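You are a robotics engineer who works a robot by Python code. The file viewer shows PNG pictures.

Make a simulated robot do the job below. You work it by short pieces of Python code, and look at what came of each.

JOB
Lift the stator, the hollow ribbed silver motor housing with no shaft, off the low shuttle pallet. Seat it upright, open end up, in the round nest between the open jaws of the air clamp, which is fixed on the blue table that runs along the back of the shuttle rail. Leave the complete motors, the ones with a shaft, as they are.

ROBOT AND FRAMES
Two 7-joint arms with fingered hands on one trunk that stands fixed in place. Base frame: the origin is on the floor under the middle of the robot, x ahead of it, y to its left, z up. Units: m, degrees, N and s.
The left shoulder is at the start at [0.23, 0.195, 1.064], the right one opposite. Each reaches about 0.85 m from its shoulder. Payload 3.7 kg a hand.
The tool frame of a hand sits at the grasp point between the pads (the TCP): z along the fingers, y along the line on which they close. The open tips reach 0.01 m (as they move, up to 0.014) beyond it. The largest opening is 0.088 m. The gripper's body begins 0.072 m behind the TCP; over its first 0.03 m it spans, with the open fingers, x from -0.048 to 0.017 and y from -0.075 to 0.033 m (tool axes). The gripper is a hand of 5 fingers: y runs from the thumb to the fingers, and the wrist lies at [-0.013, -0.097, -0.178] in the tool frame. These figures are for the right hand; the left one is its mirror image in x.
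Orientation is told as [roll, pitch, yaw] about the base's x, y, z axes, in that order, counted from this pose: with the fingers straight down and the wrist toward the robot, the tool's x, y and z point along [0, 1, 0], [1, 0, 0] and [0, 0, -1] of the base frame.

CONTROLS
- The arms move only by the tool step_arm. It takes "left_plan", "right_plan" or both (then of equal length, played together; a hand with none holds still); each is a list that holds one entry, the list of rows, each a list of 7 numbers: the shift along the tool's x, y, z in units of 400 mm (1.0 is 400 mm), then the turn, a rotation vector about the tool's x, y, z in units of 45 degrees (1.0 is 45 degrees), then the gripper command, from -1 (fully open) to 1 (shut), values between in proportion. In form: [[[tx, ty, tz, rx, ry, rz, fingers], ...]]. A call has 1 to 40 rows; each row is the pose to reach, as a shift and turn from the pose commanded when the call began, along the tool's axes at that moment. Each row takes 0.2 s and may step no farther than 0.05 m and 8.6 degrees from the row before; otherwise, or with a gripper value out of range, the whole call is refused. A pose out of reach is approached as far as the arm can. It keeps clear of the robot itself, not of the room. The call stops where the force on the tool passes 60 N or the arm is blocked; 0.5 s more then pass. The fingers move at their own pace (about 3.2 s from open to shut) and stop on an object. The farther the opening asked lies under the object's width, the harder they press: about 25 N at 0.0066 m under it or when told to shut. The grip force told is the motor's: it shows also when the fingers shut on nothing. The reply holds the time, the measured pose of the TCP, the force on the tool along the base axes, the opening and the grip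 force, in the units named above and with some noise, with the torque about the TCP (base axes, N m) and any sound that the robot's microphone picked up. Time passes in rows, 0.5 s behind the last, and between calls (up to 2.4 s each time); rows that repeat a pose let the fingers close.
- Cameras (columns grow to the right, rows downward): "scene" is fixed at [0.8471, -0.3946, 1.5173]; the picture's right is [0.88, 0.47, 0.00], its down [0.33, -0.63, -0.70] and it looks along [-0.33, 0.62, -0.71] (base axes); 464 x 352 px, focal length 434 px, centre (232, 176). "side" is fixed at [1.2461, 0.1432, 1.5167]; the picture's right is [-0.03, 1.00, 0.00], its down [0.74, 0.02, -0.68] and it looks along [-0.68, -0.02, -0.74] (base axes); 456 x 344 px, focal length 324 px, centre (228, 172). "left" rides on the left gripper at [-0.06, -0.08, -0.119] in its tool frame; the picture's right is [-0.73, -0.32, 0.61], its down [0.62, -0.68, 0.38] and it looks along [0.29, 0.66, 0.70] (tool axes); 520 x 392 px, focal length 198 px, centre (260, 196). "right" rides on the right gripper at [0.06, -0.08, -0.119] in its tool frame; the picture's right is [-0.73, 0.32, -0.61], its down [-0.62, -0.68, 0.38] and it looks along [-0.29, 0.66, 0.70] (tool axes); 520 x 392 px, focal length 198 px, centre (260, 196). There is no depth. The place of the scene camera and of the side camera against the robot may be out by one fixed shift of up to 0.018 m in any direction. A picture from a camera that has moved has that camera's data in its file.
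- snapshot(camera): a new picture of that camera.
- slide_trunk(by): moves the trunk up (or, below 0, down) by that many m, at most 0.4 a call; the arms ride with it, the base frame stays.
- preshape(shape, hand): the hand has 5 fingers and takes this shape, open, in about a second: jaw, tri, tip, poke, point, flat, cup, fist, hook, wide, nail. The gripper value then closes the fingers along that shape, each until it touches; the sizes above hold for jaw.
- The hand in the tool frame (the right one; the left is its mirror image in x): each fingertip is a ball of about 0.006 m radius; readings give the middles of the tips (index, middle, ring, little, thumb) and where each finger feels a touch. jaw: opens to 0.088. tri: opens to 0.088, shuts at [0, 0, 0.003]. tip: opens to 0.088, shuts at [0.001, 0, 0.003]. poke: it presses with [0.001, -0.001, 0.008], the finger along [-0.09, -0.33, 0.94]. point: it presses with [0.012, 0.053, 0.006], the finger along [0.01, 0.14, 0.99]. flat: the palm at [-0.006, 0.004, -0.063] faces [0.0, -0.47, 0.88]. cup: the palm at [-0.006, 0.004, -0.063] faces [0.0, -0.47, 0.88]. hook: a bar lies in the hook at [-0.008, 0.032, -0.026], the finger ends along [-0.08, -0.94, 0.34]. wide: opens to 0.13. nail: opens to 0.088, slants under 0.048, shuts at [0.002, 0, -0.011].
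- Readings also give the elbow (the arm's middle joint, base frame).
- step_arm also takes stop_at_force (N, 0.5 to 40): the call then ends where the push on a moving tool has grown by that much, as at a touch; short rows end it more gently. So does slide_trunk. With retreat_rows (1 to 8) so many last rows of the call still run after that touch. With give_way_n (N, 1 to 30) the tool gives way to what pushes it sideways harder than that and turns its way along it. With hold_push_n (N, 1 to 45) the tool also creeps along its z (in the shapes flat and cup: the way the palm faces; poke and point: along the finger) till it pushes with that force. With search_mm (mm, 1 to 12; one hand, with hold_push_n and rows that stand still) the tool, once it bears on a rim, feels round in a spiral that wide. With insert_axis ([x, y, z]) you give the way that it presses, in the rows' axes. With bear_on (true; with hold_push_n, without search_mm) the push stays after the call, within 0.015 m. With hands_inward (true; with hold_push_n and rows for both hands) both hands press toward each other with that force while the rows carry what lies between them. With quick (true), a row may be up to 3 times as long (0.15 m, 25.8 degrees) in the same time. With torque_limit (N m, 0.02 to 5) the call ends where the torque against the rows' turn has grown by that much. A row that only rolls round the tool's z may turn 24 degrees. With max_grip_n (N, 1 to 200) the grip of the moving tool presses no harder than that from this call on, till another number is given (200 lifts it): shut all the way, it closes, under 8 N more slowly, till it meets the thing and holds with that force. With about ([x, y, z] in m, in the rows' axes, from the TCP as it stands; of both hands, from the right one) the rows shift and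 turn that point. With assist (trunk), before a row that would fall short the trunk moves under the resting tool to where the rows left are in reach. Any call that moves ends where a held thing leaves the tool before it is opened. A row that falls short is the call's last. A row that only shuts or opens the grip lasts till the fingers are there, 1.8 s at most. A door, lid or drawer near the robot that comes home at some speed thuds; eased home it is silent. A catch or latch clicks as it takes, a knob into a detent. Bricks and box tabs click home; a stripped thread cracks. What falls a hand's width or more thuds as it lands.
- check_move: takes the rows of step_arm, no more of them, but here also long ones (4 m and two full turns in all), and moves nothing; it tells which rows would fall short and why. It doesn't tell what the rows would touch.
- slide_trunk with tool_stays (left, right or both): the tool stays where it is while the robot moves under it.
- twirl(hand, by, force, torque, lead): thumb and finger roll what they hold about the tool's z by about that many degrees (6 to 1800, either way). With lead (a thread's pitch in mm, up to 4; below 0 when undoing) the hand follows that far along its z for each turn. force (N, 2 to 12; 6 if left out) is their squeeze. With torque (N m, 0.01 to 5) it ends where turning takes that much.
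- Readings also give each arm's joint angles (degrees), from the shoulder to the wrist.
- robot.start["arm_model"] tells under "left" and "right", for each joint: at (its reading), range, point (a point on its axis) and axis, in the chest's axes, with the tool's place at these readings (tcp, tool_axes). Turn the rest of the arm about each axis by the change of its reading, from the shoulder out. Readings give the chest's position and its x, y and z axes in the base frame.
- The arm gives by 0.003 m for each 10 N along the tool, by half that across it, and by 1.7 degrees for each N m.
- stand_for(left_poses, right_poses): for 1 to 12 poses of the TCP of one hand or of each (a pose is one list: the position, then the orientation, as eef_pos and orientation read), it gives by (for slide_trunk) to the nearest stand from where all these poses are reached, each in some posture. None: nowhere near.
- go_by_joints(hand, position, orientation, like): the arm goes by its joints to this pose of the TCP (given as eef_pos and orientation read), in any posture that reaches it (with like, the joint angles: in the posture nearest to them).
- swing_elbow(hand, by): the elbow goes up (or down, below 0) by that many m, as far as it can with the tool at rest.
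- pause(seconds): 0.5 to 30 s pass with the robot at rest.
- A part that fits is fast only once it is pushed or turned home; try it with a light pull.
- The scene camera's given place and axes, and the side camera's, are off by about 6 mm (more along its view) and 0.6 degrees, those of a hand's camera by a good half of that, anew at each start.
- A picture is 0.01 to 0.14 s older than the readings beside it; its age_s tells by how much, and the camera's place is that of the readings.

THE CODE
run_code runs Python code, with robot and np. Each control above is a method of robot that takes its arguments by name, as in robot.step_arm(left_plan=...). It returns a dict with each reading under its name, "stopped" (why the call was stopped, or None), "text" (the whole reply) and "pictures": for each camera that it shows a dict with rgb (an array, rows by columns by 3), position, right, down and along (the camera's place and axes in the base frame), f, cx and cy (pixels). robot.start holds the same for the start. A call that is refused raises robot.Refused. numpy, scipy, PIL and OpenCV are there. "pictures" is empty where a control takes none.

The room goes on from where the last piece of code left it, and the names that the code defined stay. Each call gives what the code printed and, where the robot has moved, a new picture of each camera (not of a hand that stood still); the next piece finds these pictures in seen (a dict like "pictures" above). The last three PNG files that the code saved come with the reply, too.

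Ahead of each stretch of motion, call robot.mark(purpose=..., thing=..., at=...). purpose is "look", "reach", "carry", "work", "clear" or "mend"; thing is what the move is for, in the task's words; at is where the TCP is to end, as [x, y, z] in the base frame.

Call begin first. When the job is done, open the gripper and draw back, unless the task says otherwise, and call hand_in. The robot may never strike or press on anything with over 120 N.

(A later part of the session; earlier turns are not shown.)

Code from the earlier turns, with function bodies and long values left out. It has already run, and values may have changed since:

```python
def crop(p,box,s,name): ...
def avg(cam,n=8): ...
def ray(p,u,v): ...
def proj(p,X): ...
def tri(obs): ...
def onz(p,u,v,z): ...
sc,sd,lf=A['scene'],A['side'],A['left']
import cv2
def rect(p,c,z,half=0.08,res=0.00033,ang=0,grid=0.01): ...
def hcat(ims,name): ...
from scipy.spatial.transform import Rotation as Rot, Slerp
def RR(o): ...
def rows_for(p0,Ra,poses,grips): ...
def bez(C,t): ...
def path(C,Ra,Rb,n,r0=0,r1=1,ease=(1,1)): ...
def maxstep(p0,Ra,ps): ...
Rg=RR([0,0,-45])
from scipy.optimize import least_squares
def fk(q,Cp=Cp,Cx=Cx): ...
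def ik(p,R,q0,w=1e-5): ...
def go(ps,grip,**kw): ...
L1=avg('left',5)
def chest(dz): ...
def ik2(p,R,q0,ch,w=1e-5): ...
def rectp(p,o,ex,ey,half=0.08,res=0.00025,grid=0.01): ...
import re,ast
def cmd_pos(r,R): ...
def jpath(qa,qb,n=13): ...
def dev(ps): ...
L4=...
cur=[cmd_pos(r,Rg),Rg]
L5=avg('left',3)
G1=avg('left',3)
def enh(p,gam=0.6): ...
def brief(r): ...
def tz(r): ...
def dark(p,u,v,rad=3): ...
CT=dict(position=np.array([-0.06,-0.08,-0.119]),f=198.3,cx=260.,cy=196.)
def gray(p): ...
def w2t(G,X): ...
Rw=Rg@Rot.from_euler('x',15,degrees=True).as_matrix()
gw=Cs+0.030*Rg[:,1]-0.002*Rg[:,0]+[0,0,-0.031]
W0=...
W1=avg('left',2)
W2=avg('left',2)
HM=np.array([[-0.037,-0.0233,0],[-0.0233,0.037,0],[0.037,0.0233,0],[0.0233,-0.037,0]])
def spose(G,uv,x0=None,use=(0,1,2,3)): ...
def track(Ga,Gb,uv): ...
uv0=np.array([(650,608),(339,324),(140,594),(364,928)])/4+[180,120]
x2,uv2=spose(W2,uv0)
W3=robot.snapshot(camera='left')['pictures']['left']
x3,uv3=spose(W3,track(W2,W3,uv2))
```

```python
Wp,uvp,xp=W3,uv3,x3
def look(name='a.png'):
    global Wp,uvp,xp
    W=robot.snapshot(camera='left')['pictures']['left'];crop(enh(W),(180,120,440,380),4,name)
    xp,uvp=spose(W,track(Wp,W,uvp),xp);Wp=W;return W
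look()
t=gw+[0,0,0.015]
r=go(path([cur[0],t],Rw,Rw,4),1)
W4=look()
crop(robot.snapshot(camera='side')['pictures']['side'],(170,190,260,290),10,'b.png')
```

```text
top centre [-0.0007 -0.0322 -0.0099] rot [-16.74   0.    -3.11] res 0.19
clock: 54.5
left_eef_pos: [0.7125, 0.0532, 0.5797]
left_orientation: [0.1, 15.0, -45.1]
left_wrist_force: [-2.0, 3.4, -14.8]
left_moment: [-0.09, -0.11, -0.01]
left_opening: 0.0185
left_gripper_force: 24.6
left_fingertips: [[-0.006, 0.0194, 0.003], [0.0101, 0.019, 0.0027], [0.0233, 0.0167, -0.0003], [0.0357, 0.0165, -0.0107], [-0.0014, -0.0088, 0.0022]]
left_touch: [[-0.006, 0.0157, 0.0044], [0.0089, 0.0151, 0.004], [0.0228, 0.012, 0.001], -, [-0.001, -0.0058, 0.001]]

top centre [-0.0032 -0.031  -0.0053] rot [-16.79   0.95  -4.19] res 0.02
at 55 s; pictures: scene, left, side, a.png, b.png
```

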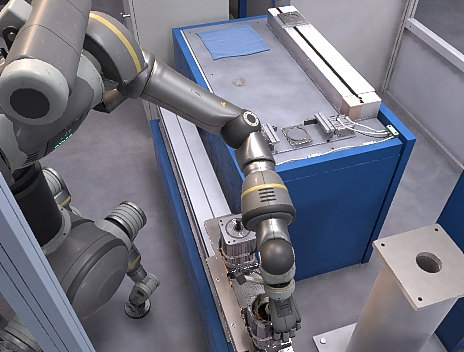

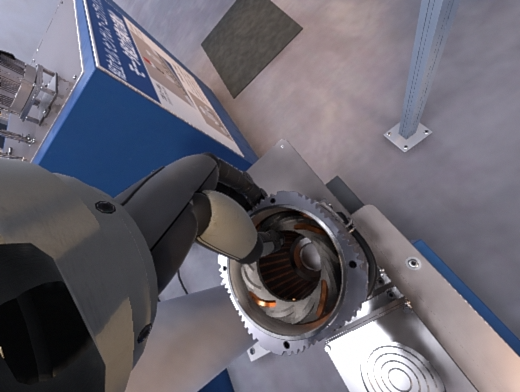

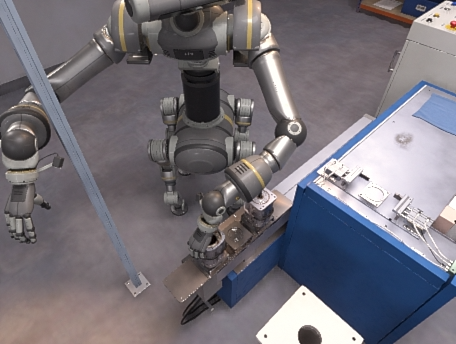

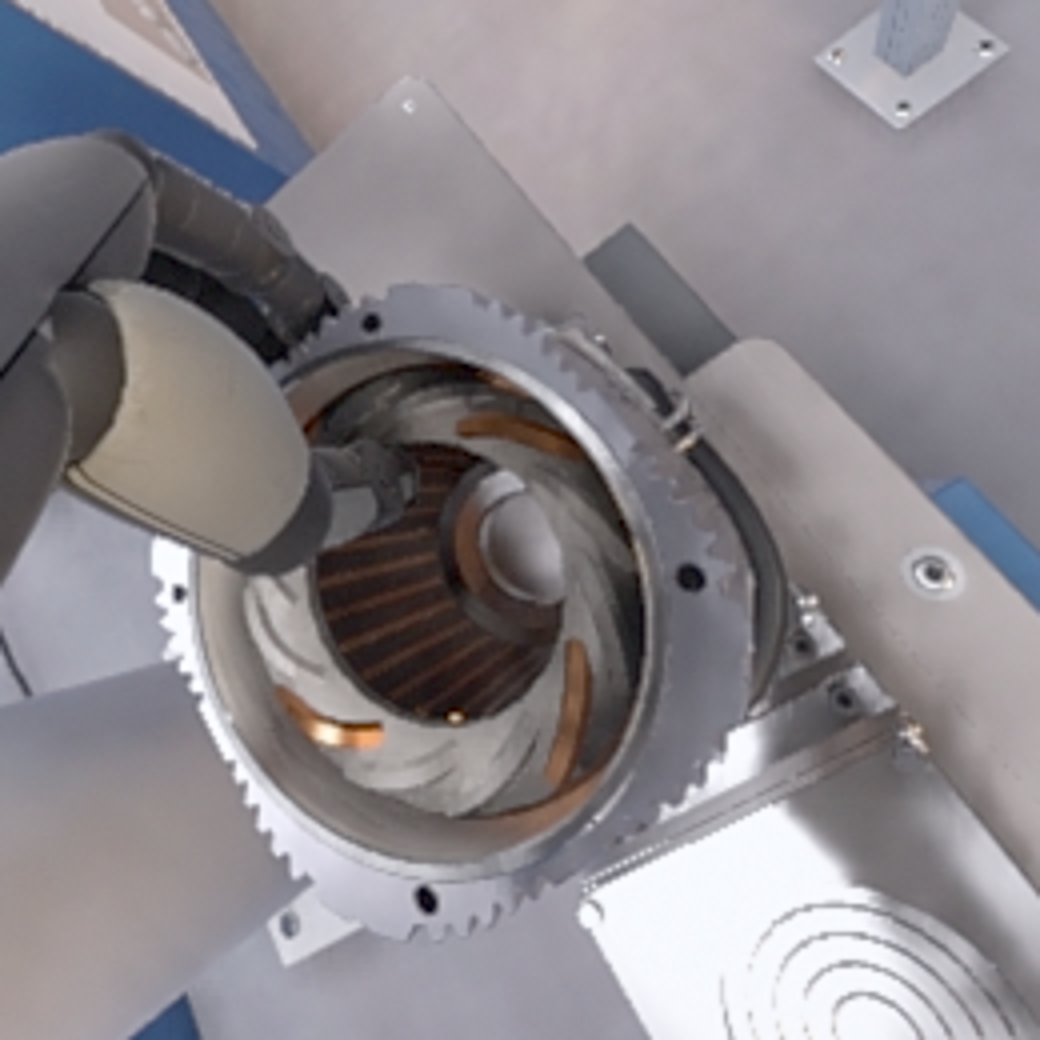

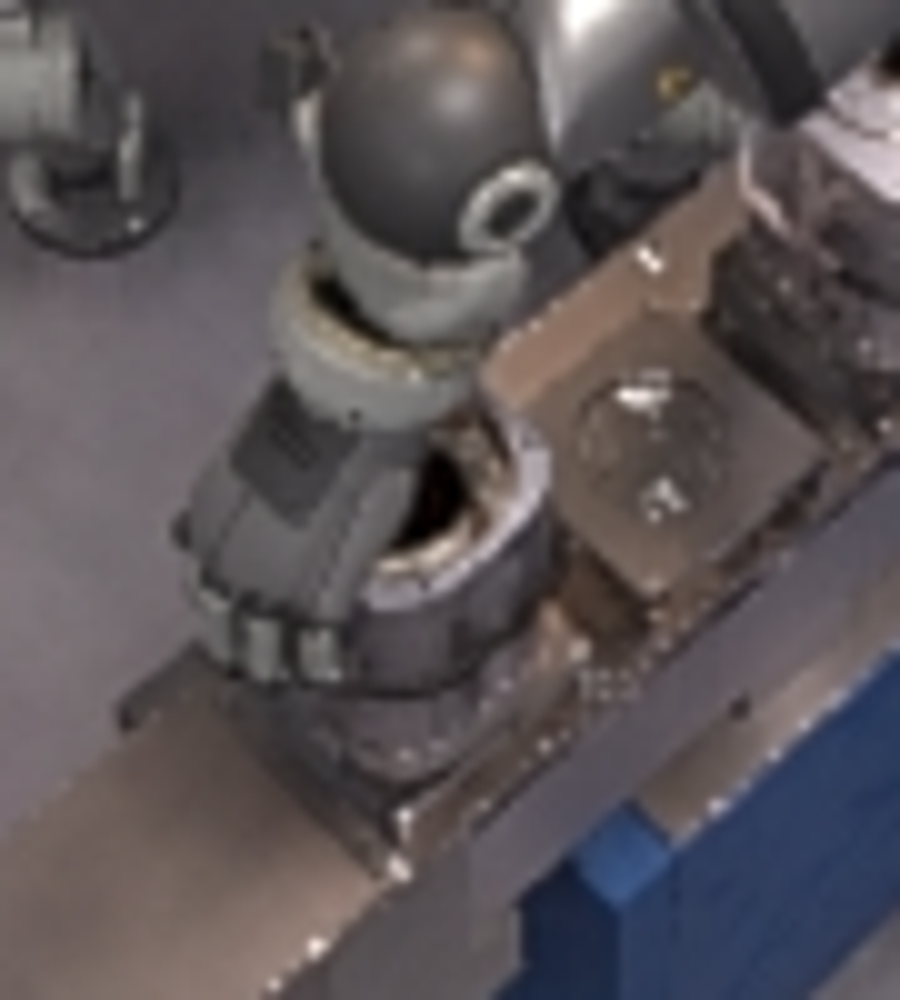

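```python
def Rtilt(a,R=Rg): return R@Rot.from_euler('x',a,degrees=True).as_matrix()
def wr(r,R=Rg):
    F=np.array(r.get('left_mean force') or r['left_wrist_force']);print('F',(R.T@F).round(2),'M',(R.T@np.array(r['left_moment'])).round(3))
robot.mark(purpose='mend',thing='stator',at=cur[0].tolist())
t=cur[0].copy()
r=go([(t,Rtilt(a)) for a in (16,17.5,19,20)],1);wr(r)
W5=look()
```

```text
clock: 55.5
left_eef_pos: [0.7145, 0.0504, 0.5795]
left_orientation: [-0.1, 19.4, -45.2]
left_wrist_force: [-0.6, 1.6, -14.3]
left_moment: [-0.18, -0.2, 0.0]
left_opening: 0.0183
left_gripper_force: 24.2
left_fingertips: [[-0.0062, 0.0202, 0.0037], [0.0101, 0.019, 0.0027], [0.024, 0.0168, -0.0001], [0.0357, 0.0165, -0.0107], [-0.0016, -0.0097, 0.0021]]
left_touch: [[-0.0056, 0.017, 0.004], [0.0078, 0.016, 0.0052], [0.0224, 0.0123, 0.0012], -, [-0.0006, -0.0079, 0.0007]]

F [ 0.71 -1.56 14.3 ] M [-0.269  0.014  0.   ]
top centre [-0.004  -0.0317 -0.0018] rot [-20.41   1.14  -4.89] res 0.07
at 55 s; pictures: scene, left, side, a.png
```

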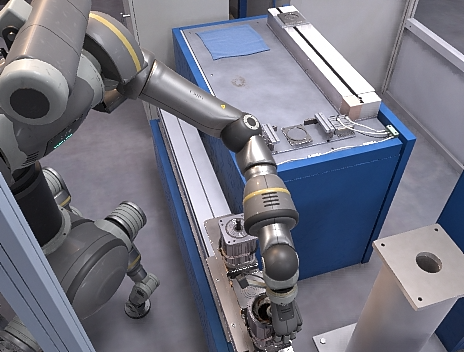

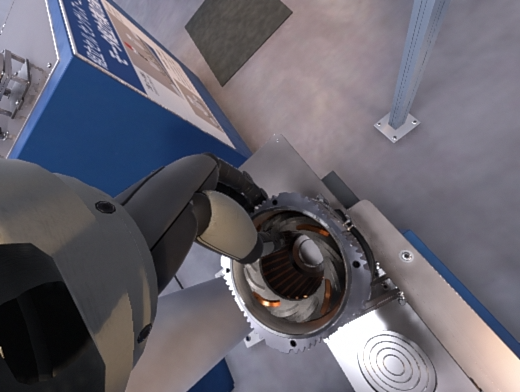

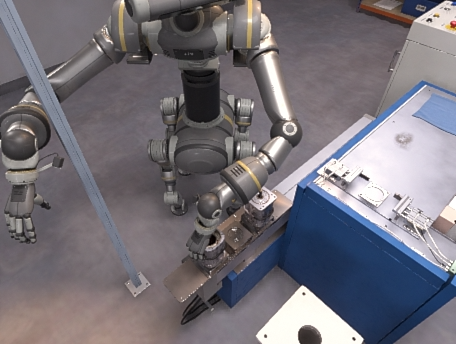

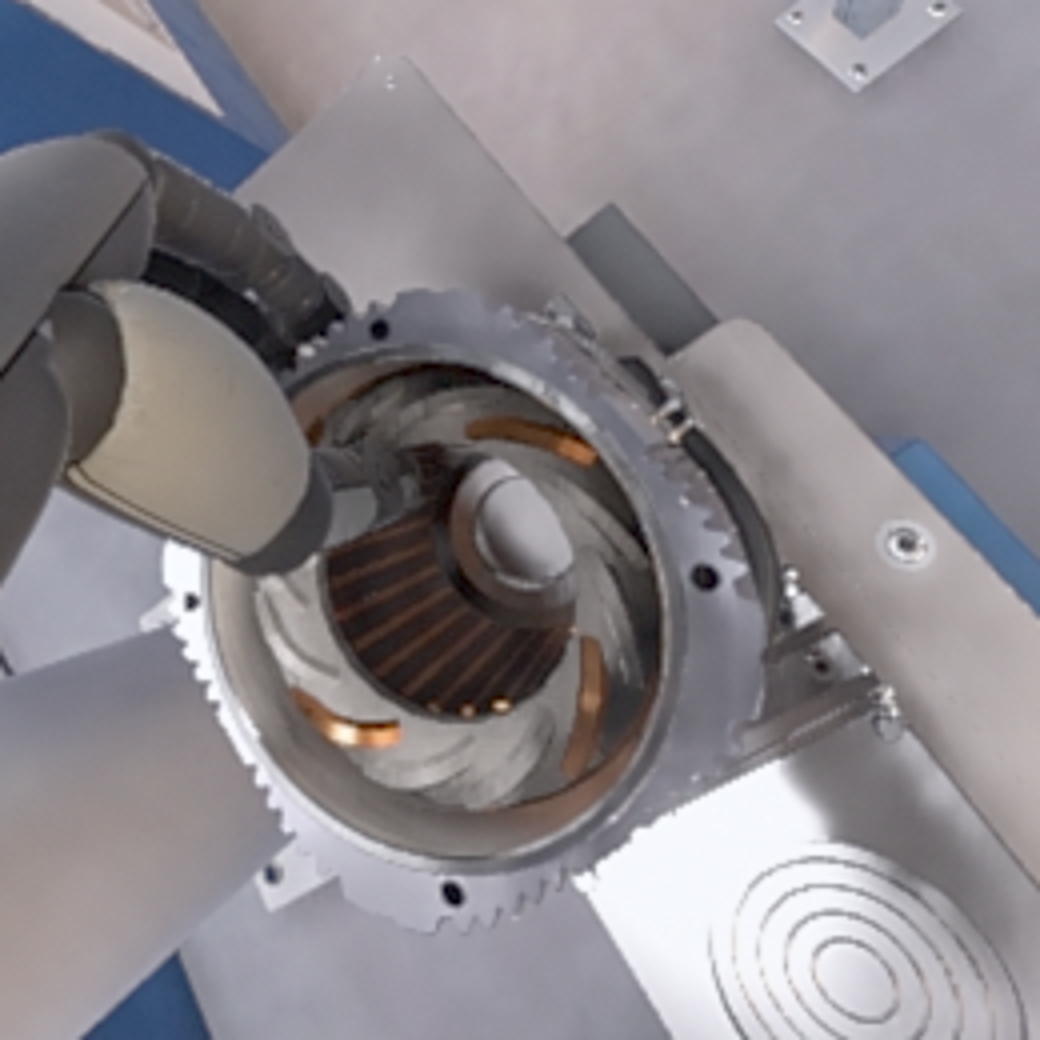

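```python
r=go([(cur[0],cur[1])]*4,1,max_grip_n=45);wr(r)
W6=look()
```

```text
clock: 56.3
left_eef_pos: [0.7147, 0.0504, 0.5795]
left_orientation: [-0.1, 19.5, -45.2]
left_wrist_force: [-0.8, 2.3, -15.1]
left_mean force: [-0.9, 1.75, -13.99]
left_moment: [-0.15, -0.14, -0.02]
left_opening: 0.0183
left_gripper_force: 25.7
left_fingertips: [[-0.0062, 0.0202, 0.0037], [0.0101, 0.019, 0.0027], [0.024, 0.0168, -0.0001], [0.0357, 0.0165, -0.0107], [-0.0016, -0.0097, 0.0021]]
left_touch: [[-0.0058, 0.017, 0.0038], [0.0087, 0.0162, 0.0053], [0.0215, 0.0119, 0.0004], -, [-0.0013, -0.0067, -0.0014]]

F [ 0.6  -1.87 13.99] M [-0.205 -0.007  0.02 ]
top centre [-0.0041 -0.0316 -0.0017] rot [-20.39   1.16  -5.13] res 0.06
at 56 s; pictures: scene, side, a.png
```

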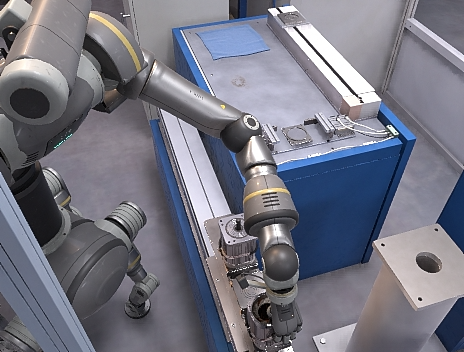

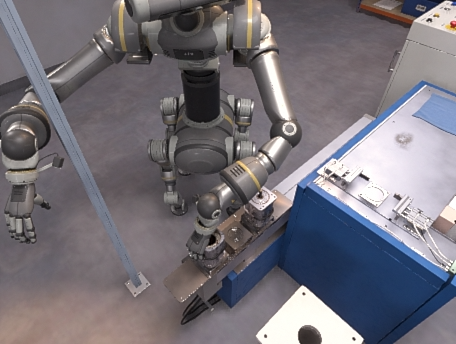

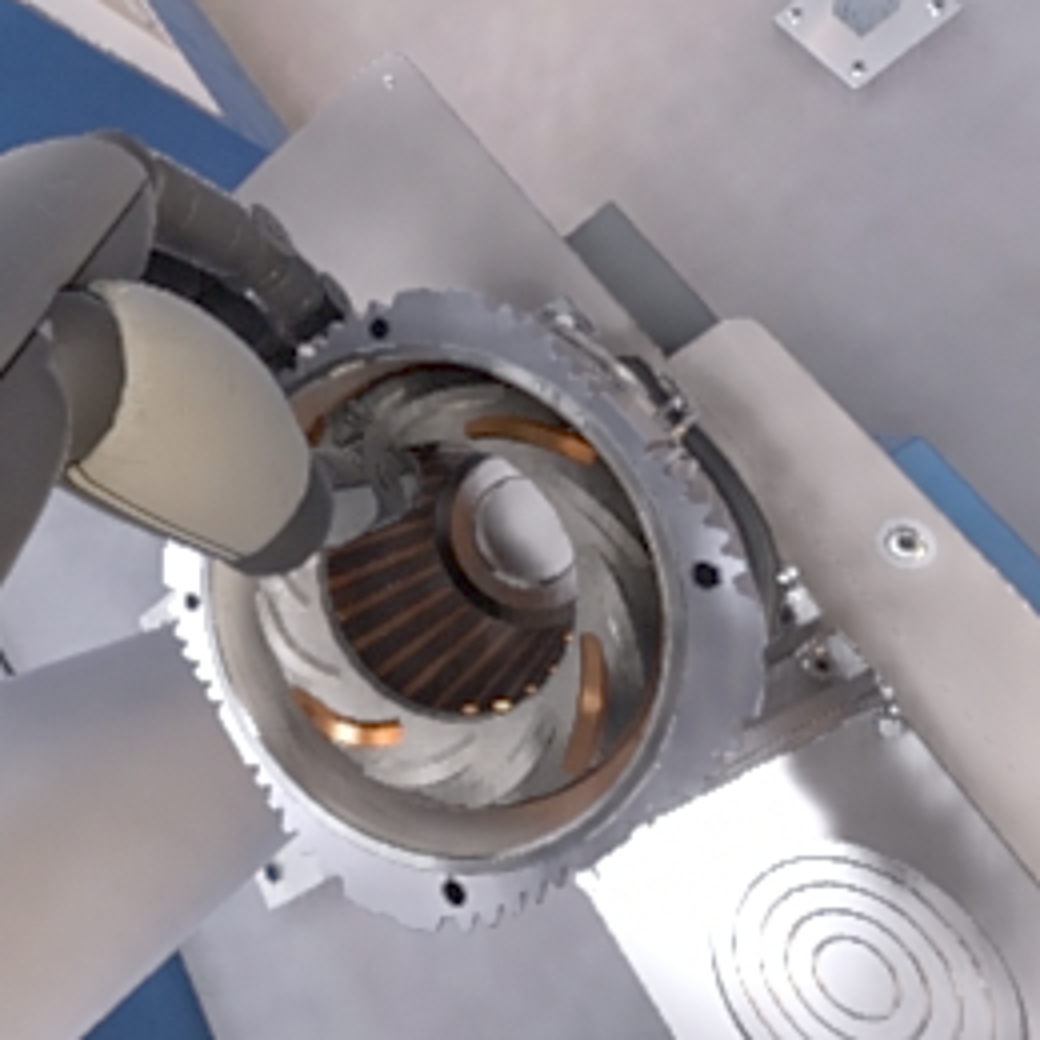

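```python
Mt=np.array([CT['right'],CT['down'],CT['along']])
def t2w(G):
    Mw=np.array([G['right'],G['down'],G['along']]);R=Mw.T@Mt
    return np.array(G['position'])-R@CT['position'],R
def sworld(G,x,Rref=Rg,c=np.array([0.696,0.071,0.592])):
    p,R=t2w(G);Rs=R@Rot.from_rotvec(x[3:]).as_matrix();T=p+R@x[:3]
    print('   top',(Rref.T@(T-c)*1000).round(1),'base',(Rref.T@(T+Rs[:,2]*0.105-c)*1000).round(1),'rot',np.degrees(Rot.from_matrix(Rref.T@Rs).as_rotvec()).round(2))
    return T,Rs
uv=uv0+[0,1];prev=W1
for G in (W1,W2,W3,W4,W5,W6):
    x,uv=spose(G,track(prev,G,uv));prev=G;sworld(G,x)
x,_=spose(W0,np.array([(697,584),(460,377),(300,560),(491,808)])/4+[180,120],np.array([0,-0.02,0.04,-0.26,0,0]),use=(0,1,3));sworld(W0,x)
# side elevations through the stator's axis / faces
c0=np.array([0.696,0.071,0.54])
hcat([rectp(enh(lf),c0-0.0435*Rg[:,1],-Rg[:,0],[0,0,1],0.08,0.0003),rectp(enh(L4),c0-0.0435*Rg[:,1],-Rg[:,0],[0,0,1],0.08,0.0003),rectp(enh(sc),c0+0.0435*Rg[:,1],Rg[:,0],[0,0,1],0.08,0.0003)],'a.png')
def dk(p): 
    q=dict(p);q['rgb']=(255*(np.asarray(p['rgb'])/255.)**2).astype(np.uint8);return q
crop(dk(W0),(330,290,470,392),9,'b.png')
```

```text
top centre [ 0.0015 -0.0324 -0.0127] rot [-15.   -0.2  -1.4] res 0.03
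   top [ 0.  -2.9 -0.4] base [  0.2  -3.2 104.6] rot [ 0.18  0.11 -1.24]
top centre [-0.0005 -0.0318 -0.0149] rot [-11.56  -5.61  -0.03] res 3.86
   top [-0.9 -3.8 -1.4] base [-10.7 -10.  103. ] rot [ 3.37 -5.35 -0.61]
top centre [-0.0022 -0.0319 -0.0116] rot [-12.99  -6.11  -1.17] res 3.77
   top [-2.8 -3.7 -3.6] base [-13.4  -7.2 100.8] rot [ 2.01 -5.78 -1.89]
top centre [-0.0042 -0.0309 -0.0062] rot [-12.94  -5.05  -2.94] res 1.85
   top [-6.5 -5.1 -2.9] base [-15.   -8.6 101.7] rot [ 2.04 -4.57 -3.48]
top centre [-0.0048 -0.0314 -0.0025] rot [-15.79  -5.12  -3.75] res 1.63
   top [-6.2 -1.6 -1.9] base [-14.8  -8.1 102.5] rot [ 3.71 -4.56 -4.34]
top centre [-0.0051 -0.0312 -0.0028] rot [-15.74  -5.38  -3.7 ] res 2.24
   top [-5.5 -3.1 -2. ] base [-14.5  -9.8 102.4] rot [ 3.83 -4.74 -4.38]
top centre [ 0.0025 -0.019   0.0423] rot [-15.08  -0.14  -1.3 ] res 0.0
   top [ 0.7 -4.3  0. ] base [  1.1  -4.6 105. ] rot [ 0.12  0.18 -1.24]
at 56 s; pictures: a.png, b.png
```

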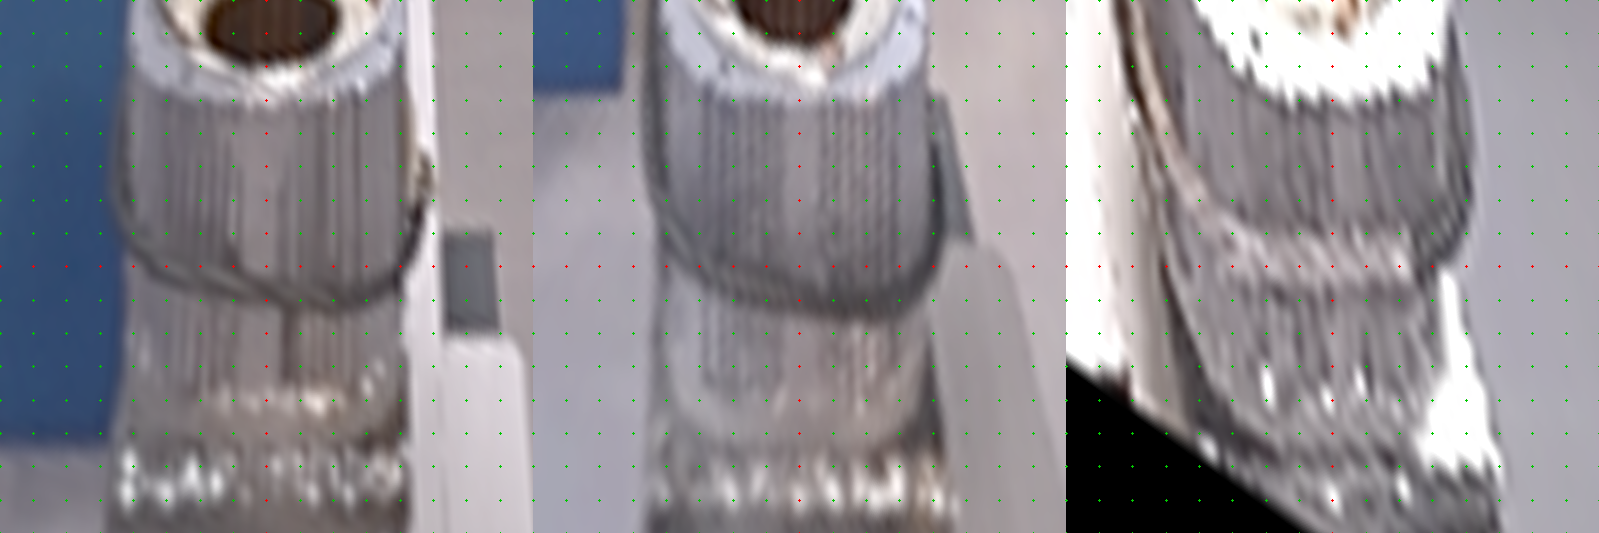

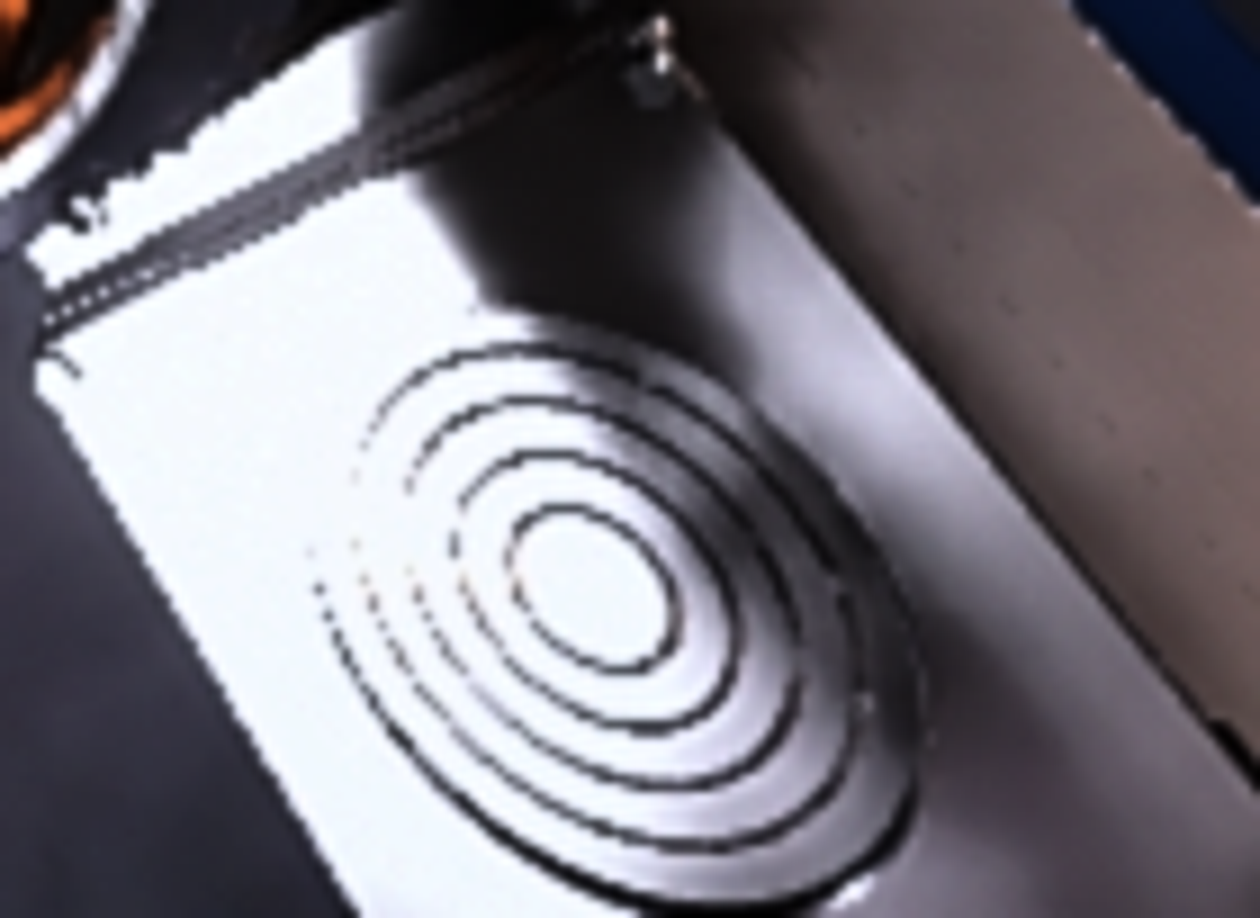

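```python
uv=uv2;prev=W2
for G in (W2,W3,W4,W5,W6):
    x,uv=spose(G,track(prev,G,uv));prev=G;sworld(G,x)
    u,v=proj(G,[0.608,0.058,0.4555]);print('   ref',(Rg.T@(onz(G,*dark(G,u,v,3),0.4555)-[0.608,0.058,0.4555])*1000).round(1))
for G in (L1,L5,W0,W1):
    u,v=proj(G,[0.608,0.058,0.4555]);print('   ref',(Rg.T@(onz(G,*dark(G,u,v,3),0.4555)-[0.608,0.058,0.4555])*1000).round(1))
crop(enh(L4),(310,160,390,225),15,'a.png')
crop(enh(G1),(290,215,400,330),10,'b.png')
```

```text
top centre [ 0.0011 -0.0319 -0.0133] rot [-14.6   -0.41  -1.82] res 0.02
   top [ 0.7 -4.4  0.2] base [  0.8  -5.  105.2] rot [ 0.33  0.03 -1.7 ]
   ref [-0.1 -3.5  0. ]
top centre [-0.0006 -0.0322 -0.0099] rot [-16.75  -0.04  -3.1 ] res 0.2
   top [-1.1 -4.4 -2. ] base [ -0.2  -1.2 102.9] rot [-1.74  0.48 -3.  ]
   ref [-0.5 -2.1  0. ]
top centre [-0.0032 -0.031  -0.0053] rot [-16.79   0.95  -4.19] res 0.02
   top [-5.5 -5.4 -2. ] base [ -2.6  -2.2 102.9] rot [-1.82  1.53 -3.93]
   ref [-2.3 -3.4  0. ]
top centre [-0.004  -0.0317 -0.0018] rot [-20.41   1.14  -4.89] res 0.07
   top [-5.4 -2.2 -1.3] base [ -2.1  -0.6 103.6] rot [-0.91  1.77 -4.4 ]
   ref [-1.9 -1.8  0. ]
top centre [-0.0041 -0.0316 -0.0017] rot [-20.39   1.16  -5.13] res 0.06
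   top [-4.6 -3.8 -1.1] base [ -1.   -2.5 103.8] rot [-0.82  1.92 -4.67]
   ref [-0.8 -3.5  0. ]
   ref [-0.7  0.5  0. ]
   ref [-0.9  0.4  0. ]
   ref [-0.5 -3.3  0. ]
   ref [-0.9 -2.   0. ]
at 56 s; pictures: a.png, b.png
```

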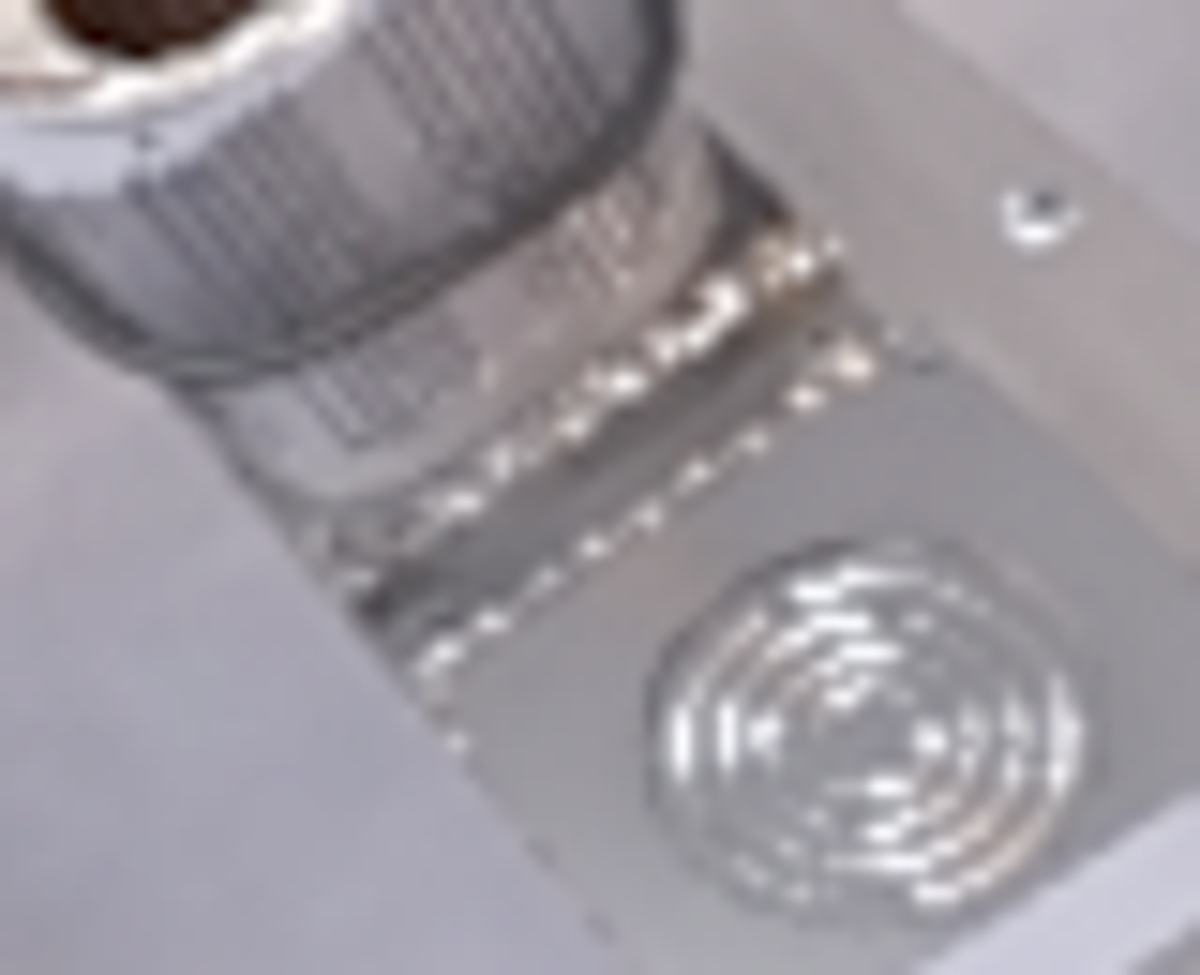

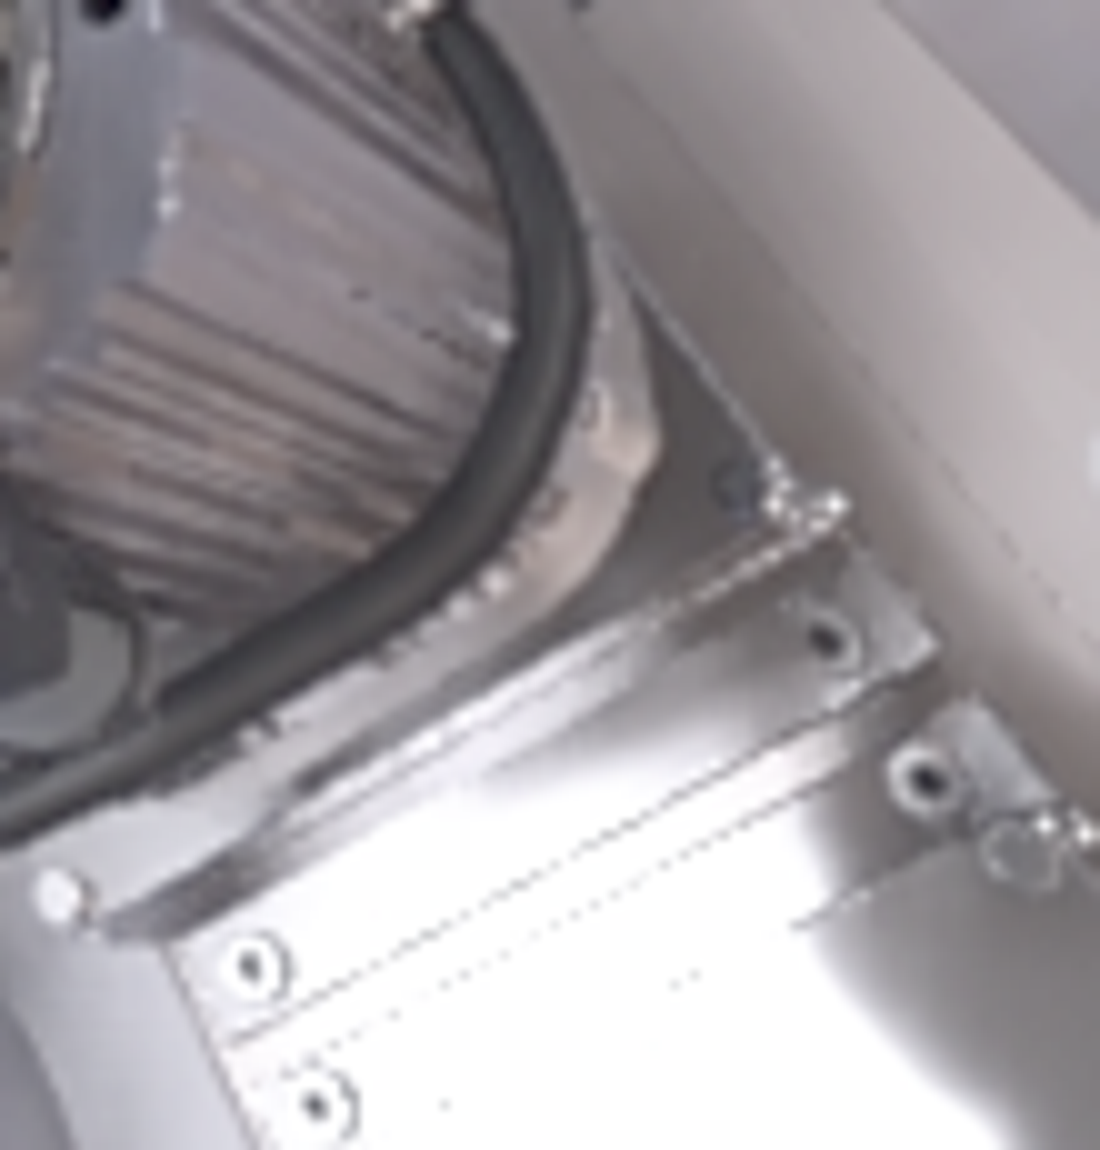

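```python
R20=Rtilt(20)
gv=gw+0.003*Rg[:,0]+0.0013*Rg[:,1]+[0,0,-0.004]
robot.mark(purpose='mend',thing='stator',at=gv.tolist())
un=np.array([gv[0],gv[1],0.578])
r=go([((cur[0]+un)/2,R20),(un,R20),(un,R20)]+path([un,gv],R20,R20,3),[1,1,0.25,0.25,0.25,0.25],max_grip_n=200,stop_at_force=25)
if r['stopped'] is None and abs(r['left_wrist_force'][2])<3:
    r=go([(gv,R20)]*4,1);wr(r)
W=robot.snapshot(camera='left')['pictures']['left'];crop(enh(W),(180,120,440,380),4,'a.png')
```

```text
clock: 58.8
left_eef_pos: [0.7182, 0.0525, 0.5645]
left_orientation: [0.0, 19.8, -45.1]
left_wrist_force: [1.5, -2.1, 0.3]
left_moment: [-0.01, -0.03, -0.02]
left_opening: 0.0339
left_gripper_force: 0.1
left_fingertips: [[-0.0054, 0.024, 0.003], [0.0091, 0.0228, 0.0042], [0.0229, 0.0224, 0.0004], [0.0359, 0.0235, -0.0108], [-0.0005, -0.0234, 0.0024]]
left_touch: [[-0.0053, 0.0192, 0.0041], [0.0092, 0.0182, 0.0038], [0.0204, 0.0191, 0.001], -, -]

clock: 61.3
left_eef_pos: [0.7179, 0.0554, 0.5638]
left_orientation: [0.1, 19.9, -45.1]
left_wrist_force: [-1.4, 1.7, -0.4]
left_mean force: [0.87, -0.21, 0.07]
left_moment: [-0.02, -0.02, -0.04]
left_opening: 0.0224
left_gripper_force: 25.2
left_fingertips: [[-0.0045, 0.0229, 0.0031], [0.0092, 0.0225, 0.0034], [0.0229, 0.0224, 0.0004], [0.0365, 0.019, -0.0115], [-0.0018, -0.0093, 0.0013]]
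left_touch: [[-0.005, 0.0208, 0.0018], [0.0087, 0.0193, 0.0022], [0.0215, 0.0202, 0.0004], -, [-0.001, -0.0051, -0.0005]]

F [ 0.47  0.76 -0.07] M [-0.028  0.     0.04 ]
at 61 s; pictures: scene, left, side, a.png
```

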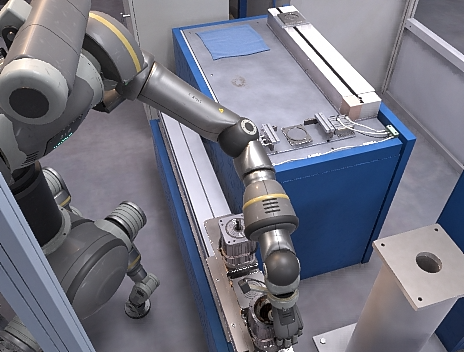

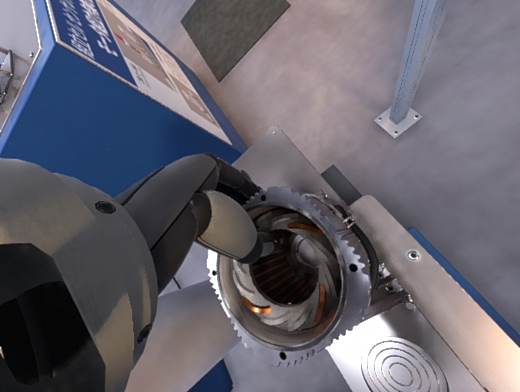

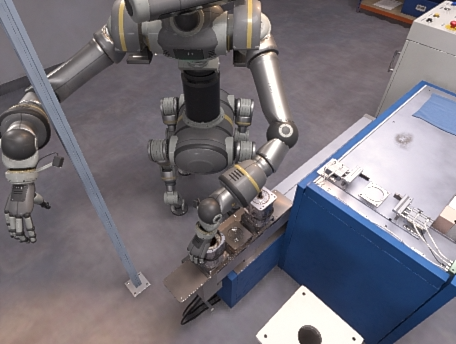

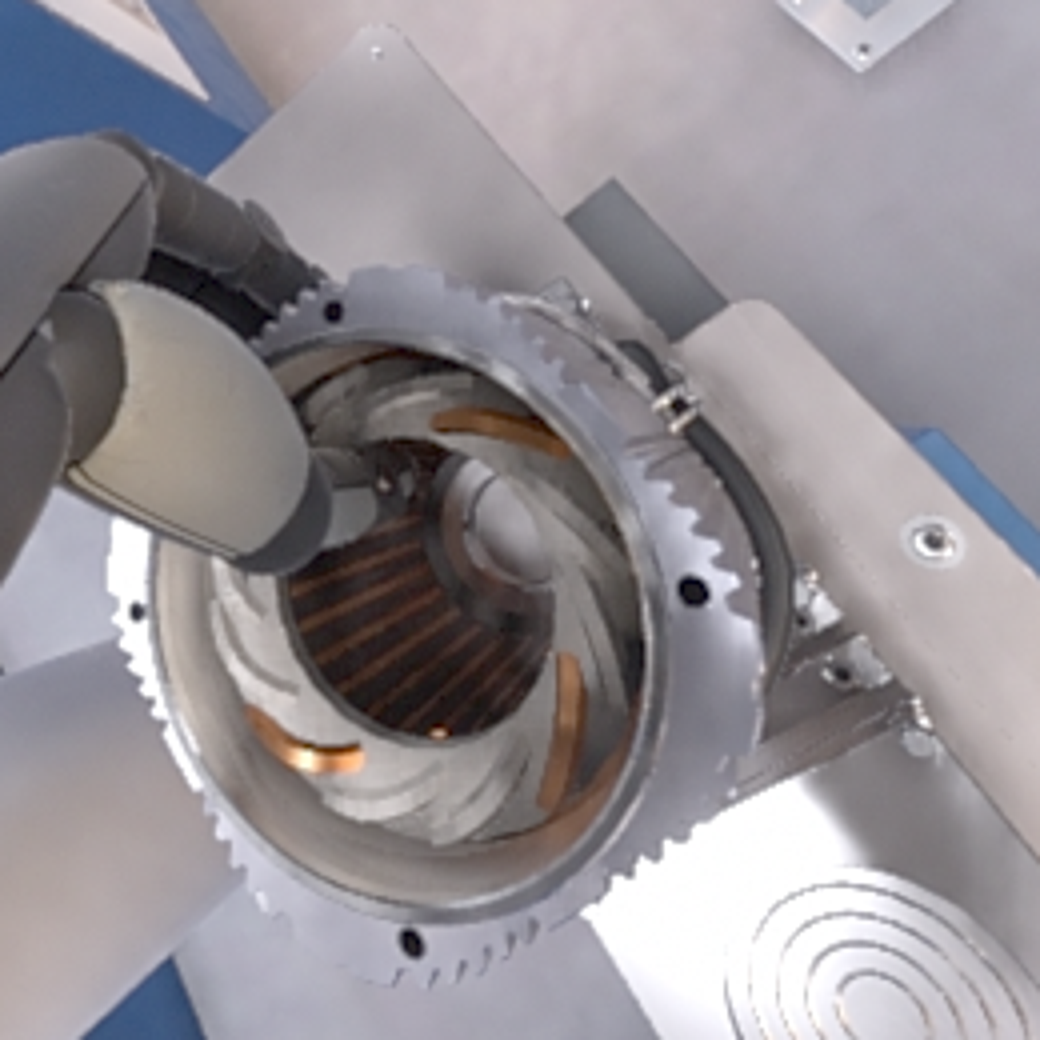

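```python
Wp=W;xp,uvp=spose(W,np.array([(693,590),(333,311),(137,611),(412,942)])/4+[180,120]);sworld(W,xp)
DC=np.array([0.0016,-0.0057,-0.010])
def insf(r,x):
    Rs=Rot.from_rotvec(x[3:]).as_matrix()
    l=[s for s in r['text'].split('\n') if s.startswith('left_touch')]
    T=[ast.literal_eval(m) for m in re.findall(r'\[[^\[\]]+\]',l[0])] if l else []
    print(' tips',((np.array(r['left_fingertips'])-x[:3]-DC)@Rs*1000).round(1).tolist())
    if T: print(' touch',((np.array(T)-x[:3]-DC)@Rs*1000).round(1).tolist())
insf(r,xp)
print(((np.array([[-0.0061, 0.0158, 0.0042], [0.0088, 0.016, 0.0039], [0.0222, 0.0133, 0.0006], [-0.0019, -0.0063, 0.0002]])-x2[:3]-DC)@Rot.from_rotvec(x2[3:]).as_matrix()*1000).round(1))
print(cmd_pos(r,R20),cur[0])
crop(enh(avg('side',4)),(180,210,250,290),12,'b.png')
crop(enh(avg('scene',4)),(240,280,310,352),12,'c.png')
hcat([rectp(enh(sc),c0+0.047*Rg[:,1],Rg[:,0],[0,0,1],0.08,0.00025),rectp(enh(sd),c0+0.047*Rg[:,1],Rg[:,0],[0,0,1],0.08,0.00025)],'a.png')
```

```text
top centre [-0.0041 -0.0359 -0.0173] rot [-19.98  -0.88  -4.66] res 0.08
   top [-1.6  0.  -0.5] base [ -1.6  -0.1 104.5] rot [ 0.04  0.01 -4.43]
 tips [[-6.1, 49.9, 50.6], [7.6, 50.5, 50.7], [21.2, 52.6, 47.8], [34.6, 54.6, 35.5], [-1.0, 20.6, 37.9]]
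 touch [[-6.5, 48.3, 48.6], [7.3, 47.9, 48.5], [19.9, 50.4, 47.1], [-0.6, 25.2, 37.6]]
[[-10.1  44.5  40.1]
 [  4.8  45.2  39.8]
 [ 18.2  43.9  35.9]
 [ -5.3  24.2  30.6]]
[0.7163 0.0526 0.5659] [0.7161 0.0543 0.567 ]
at 61 s; pictures: scene, side, b.png, c.png, a.png
```

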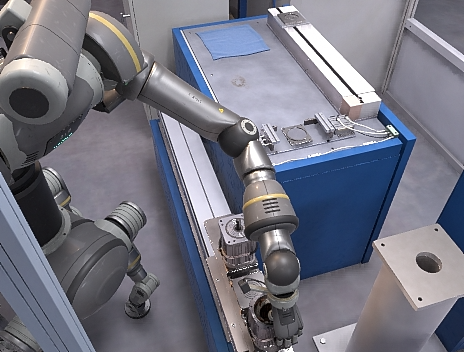

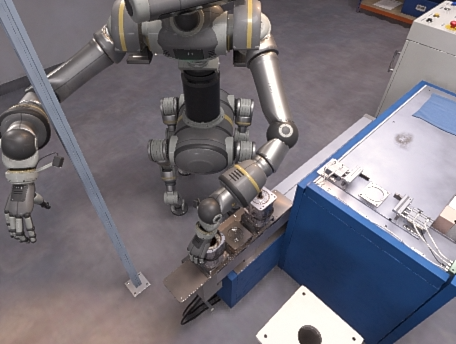

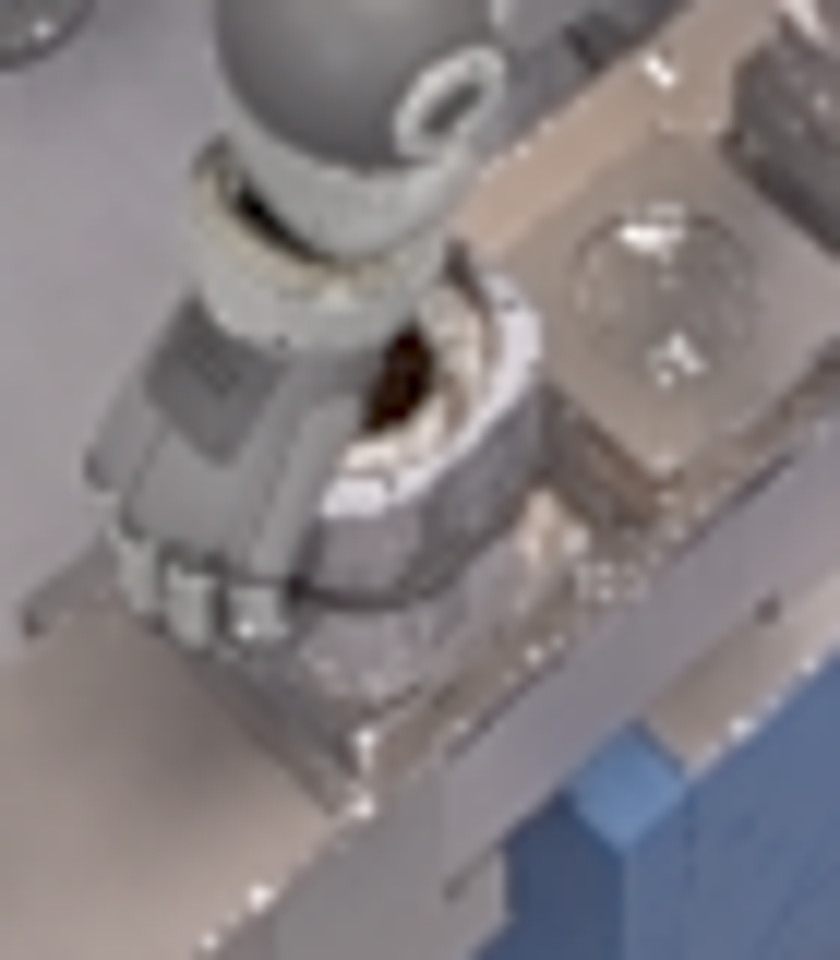

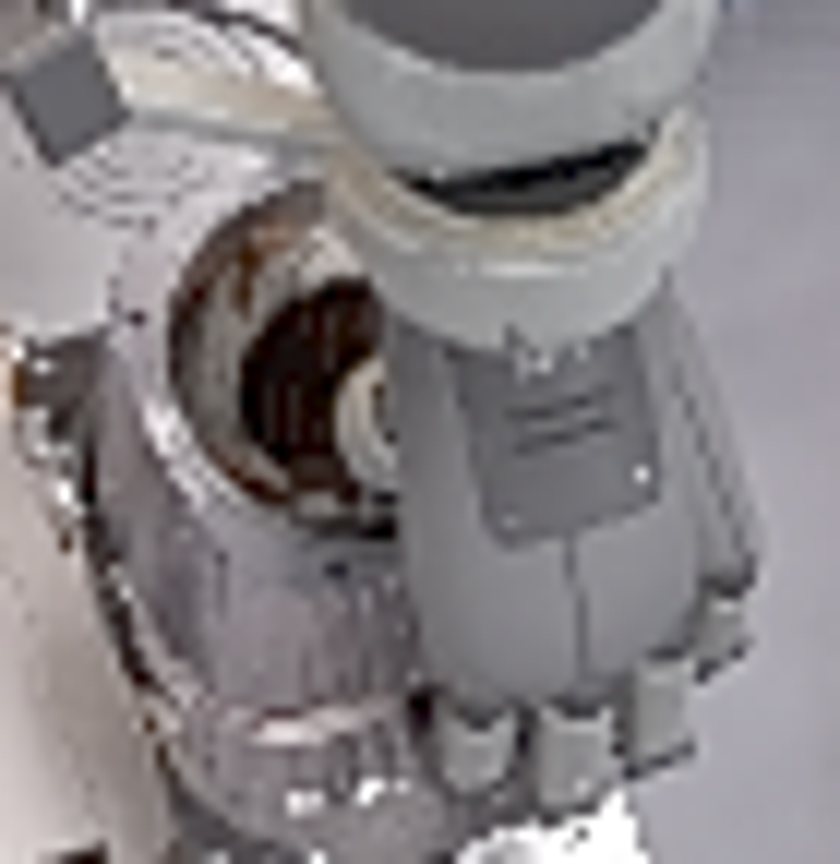

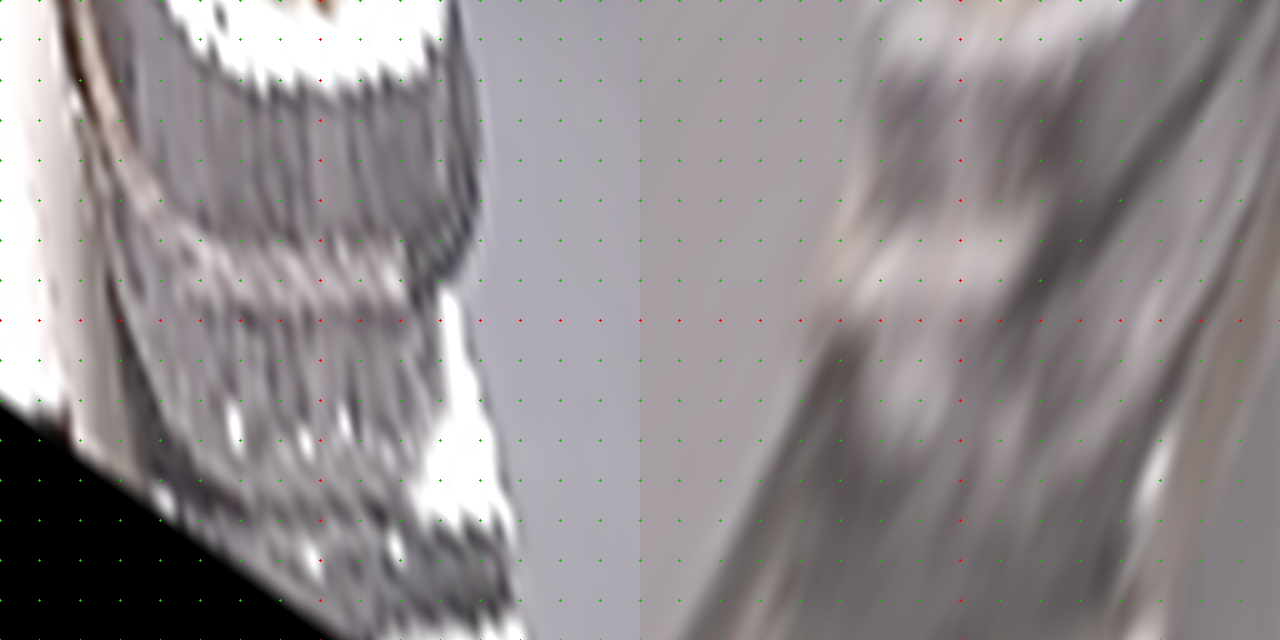

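```python
cur[0]=cmd_pos(r,R20)
fc=np.array([0,0.020,0.002]);Pf=cur[0]+R20@fc
def hp(th,dz,dy=0): 
    R=Rtilt(th);return (Pf+[0,0,dz]+dy*Rg[:,1]-R@fc,R)
robot.mark(purpose='carry',thing='stator',at=hp(28,0.03)[0].tolist())
r=go([hp(20+6*s,0.008*s) for s in (0.15,0.4,0.65,0.88,1)],1);wr(r)
W7=look();sworld(W7,xp);insf(r,xp)
```

```text
clock: 62.8
left_eef_pos: [0.7163, 0.0537, 0.5697]
left_orientation: [0.1, 25.4, -44.7]
left_wrist_force: [-0.2, 0.5, -16.7]
left_moment: [-0.26, -0.38, -0.01]
left_opening: 0.0238
left_gripper_force: 25.1
left_fingertips: [[-0.0036, 0.025, 0.0033], [0.0084, 0.0229, 0.0037], [0.024, 0.0237, -0.0004], [0.0365, 0.019, -0.0115], [-0.0037, -0.0068, 0.0009]]
left_touch: [[-0.005, 0.0225, 0.0028], [0.0085, 0.0208, 0.004], [0.0226, 0.0208, 0.0007], -, [-0.0023, -0.0039, -0.0008]]

F [ 0.21 -0.49 16.7 ] M [-0.453  0.085  0.01 ]
top centre [-0.0052 -0.0322 -0.011 ] rot [-30.33   0.61  -5.93] res 8.11
   top [-3.5  3.  -2.6] base [  0.4  11.8 101.9] rot [-4.91  1.89 -5.91]
 tips [[-5.9, 41.7, 52.7], [6.2, 40.9, 52.4], [21.6, 45.1, 49.8], [34.3, 47.9, 38.3], [-2.9, 15.6, 34.6]]
 touch [[-7.1, 39.7, 50.9], [6.5, 38.9, 51.6], [20.5, 41.9, 49.3], [-1.8, 19.1, 34.6]]
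at 63 s; pictures: scene, left, side, a.png
```

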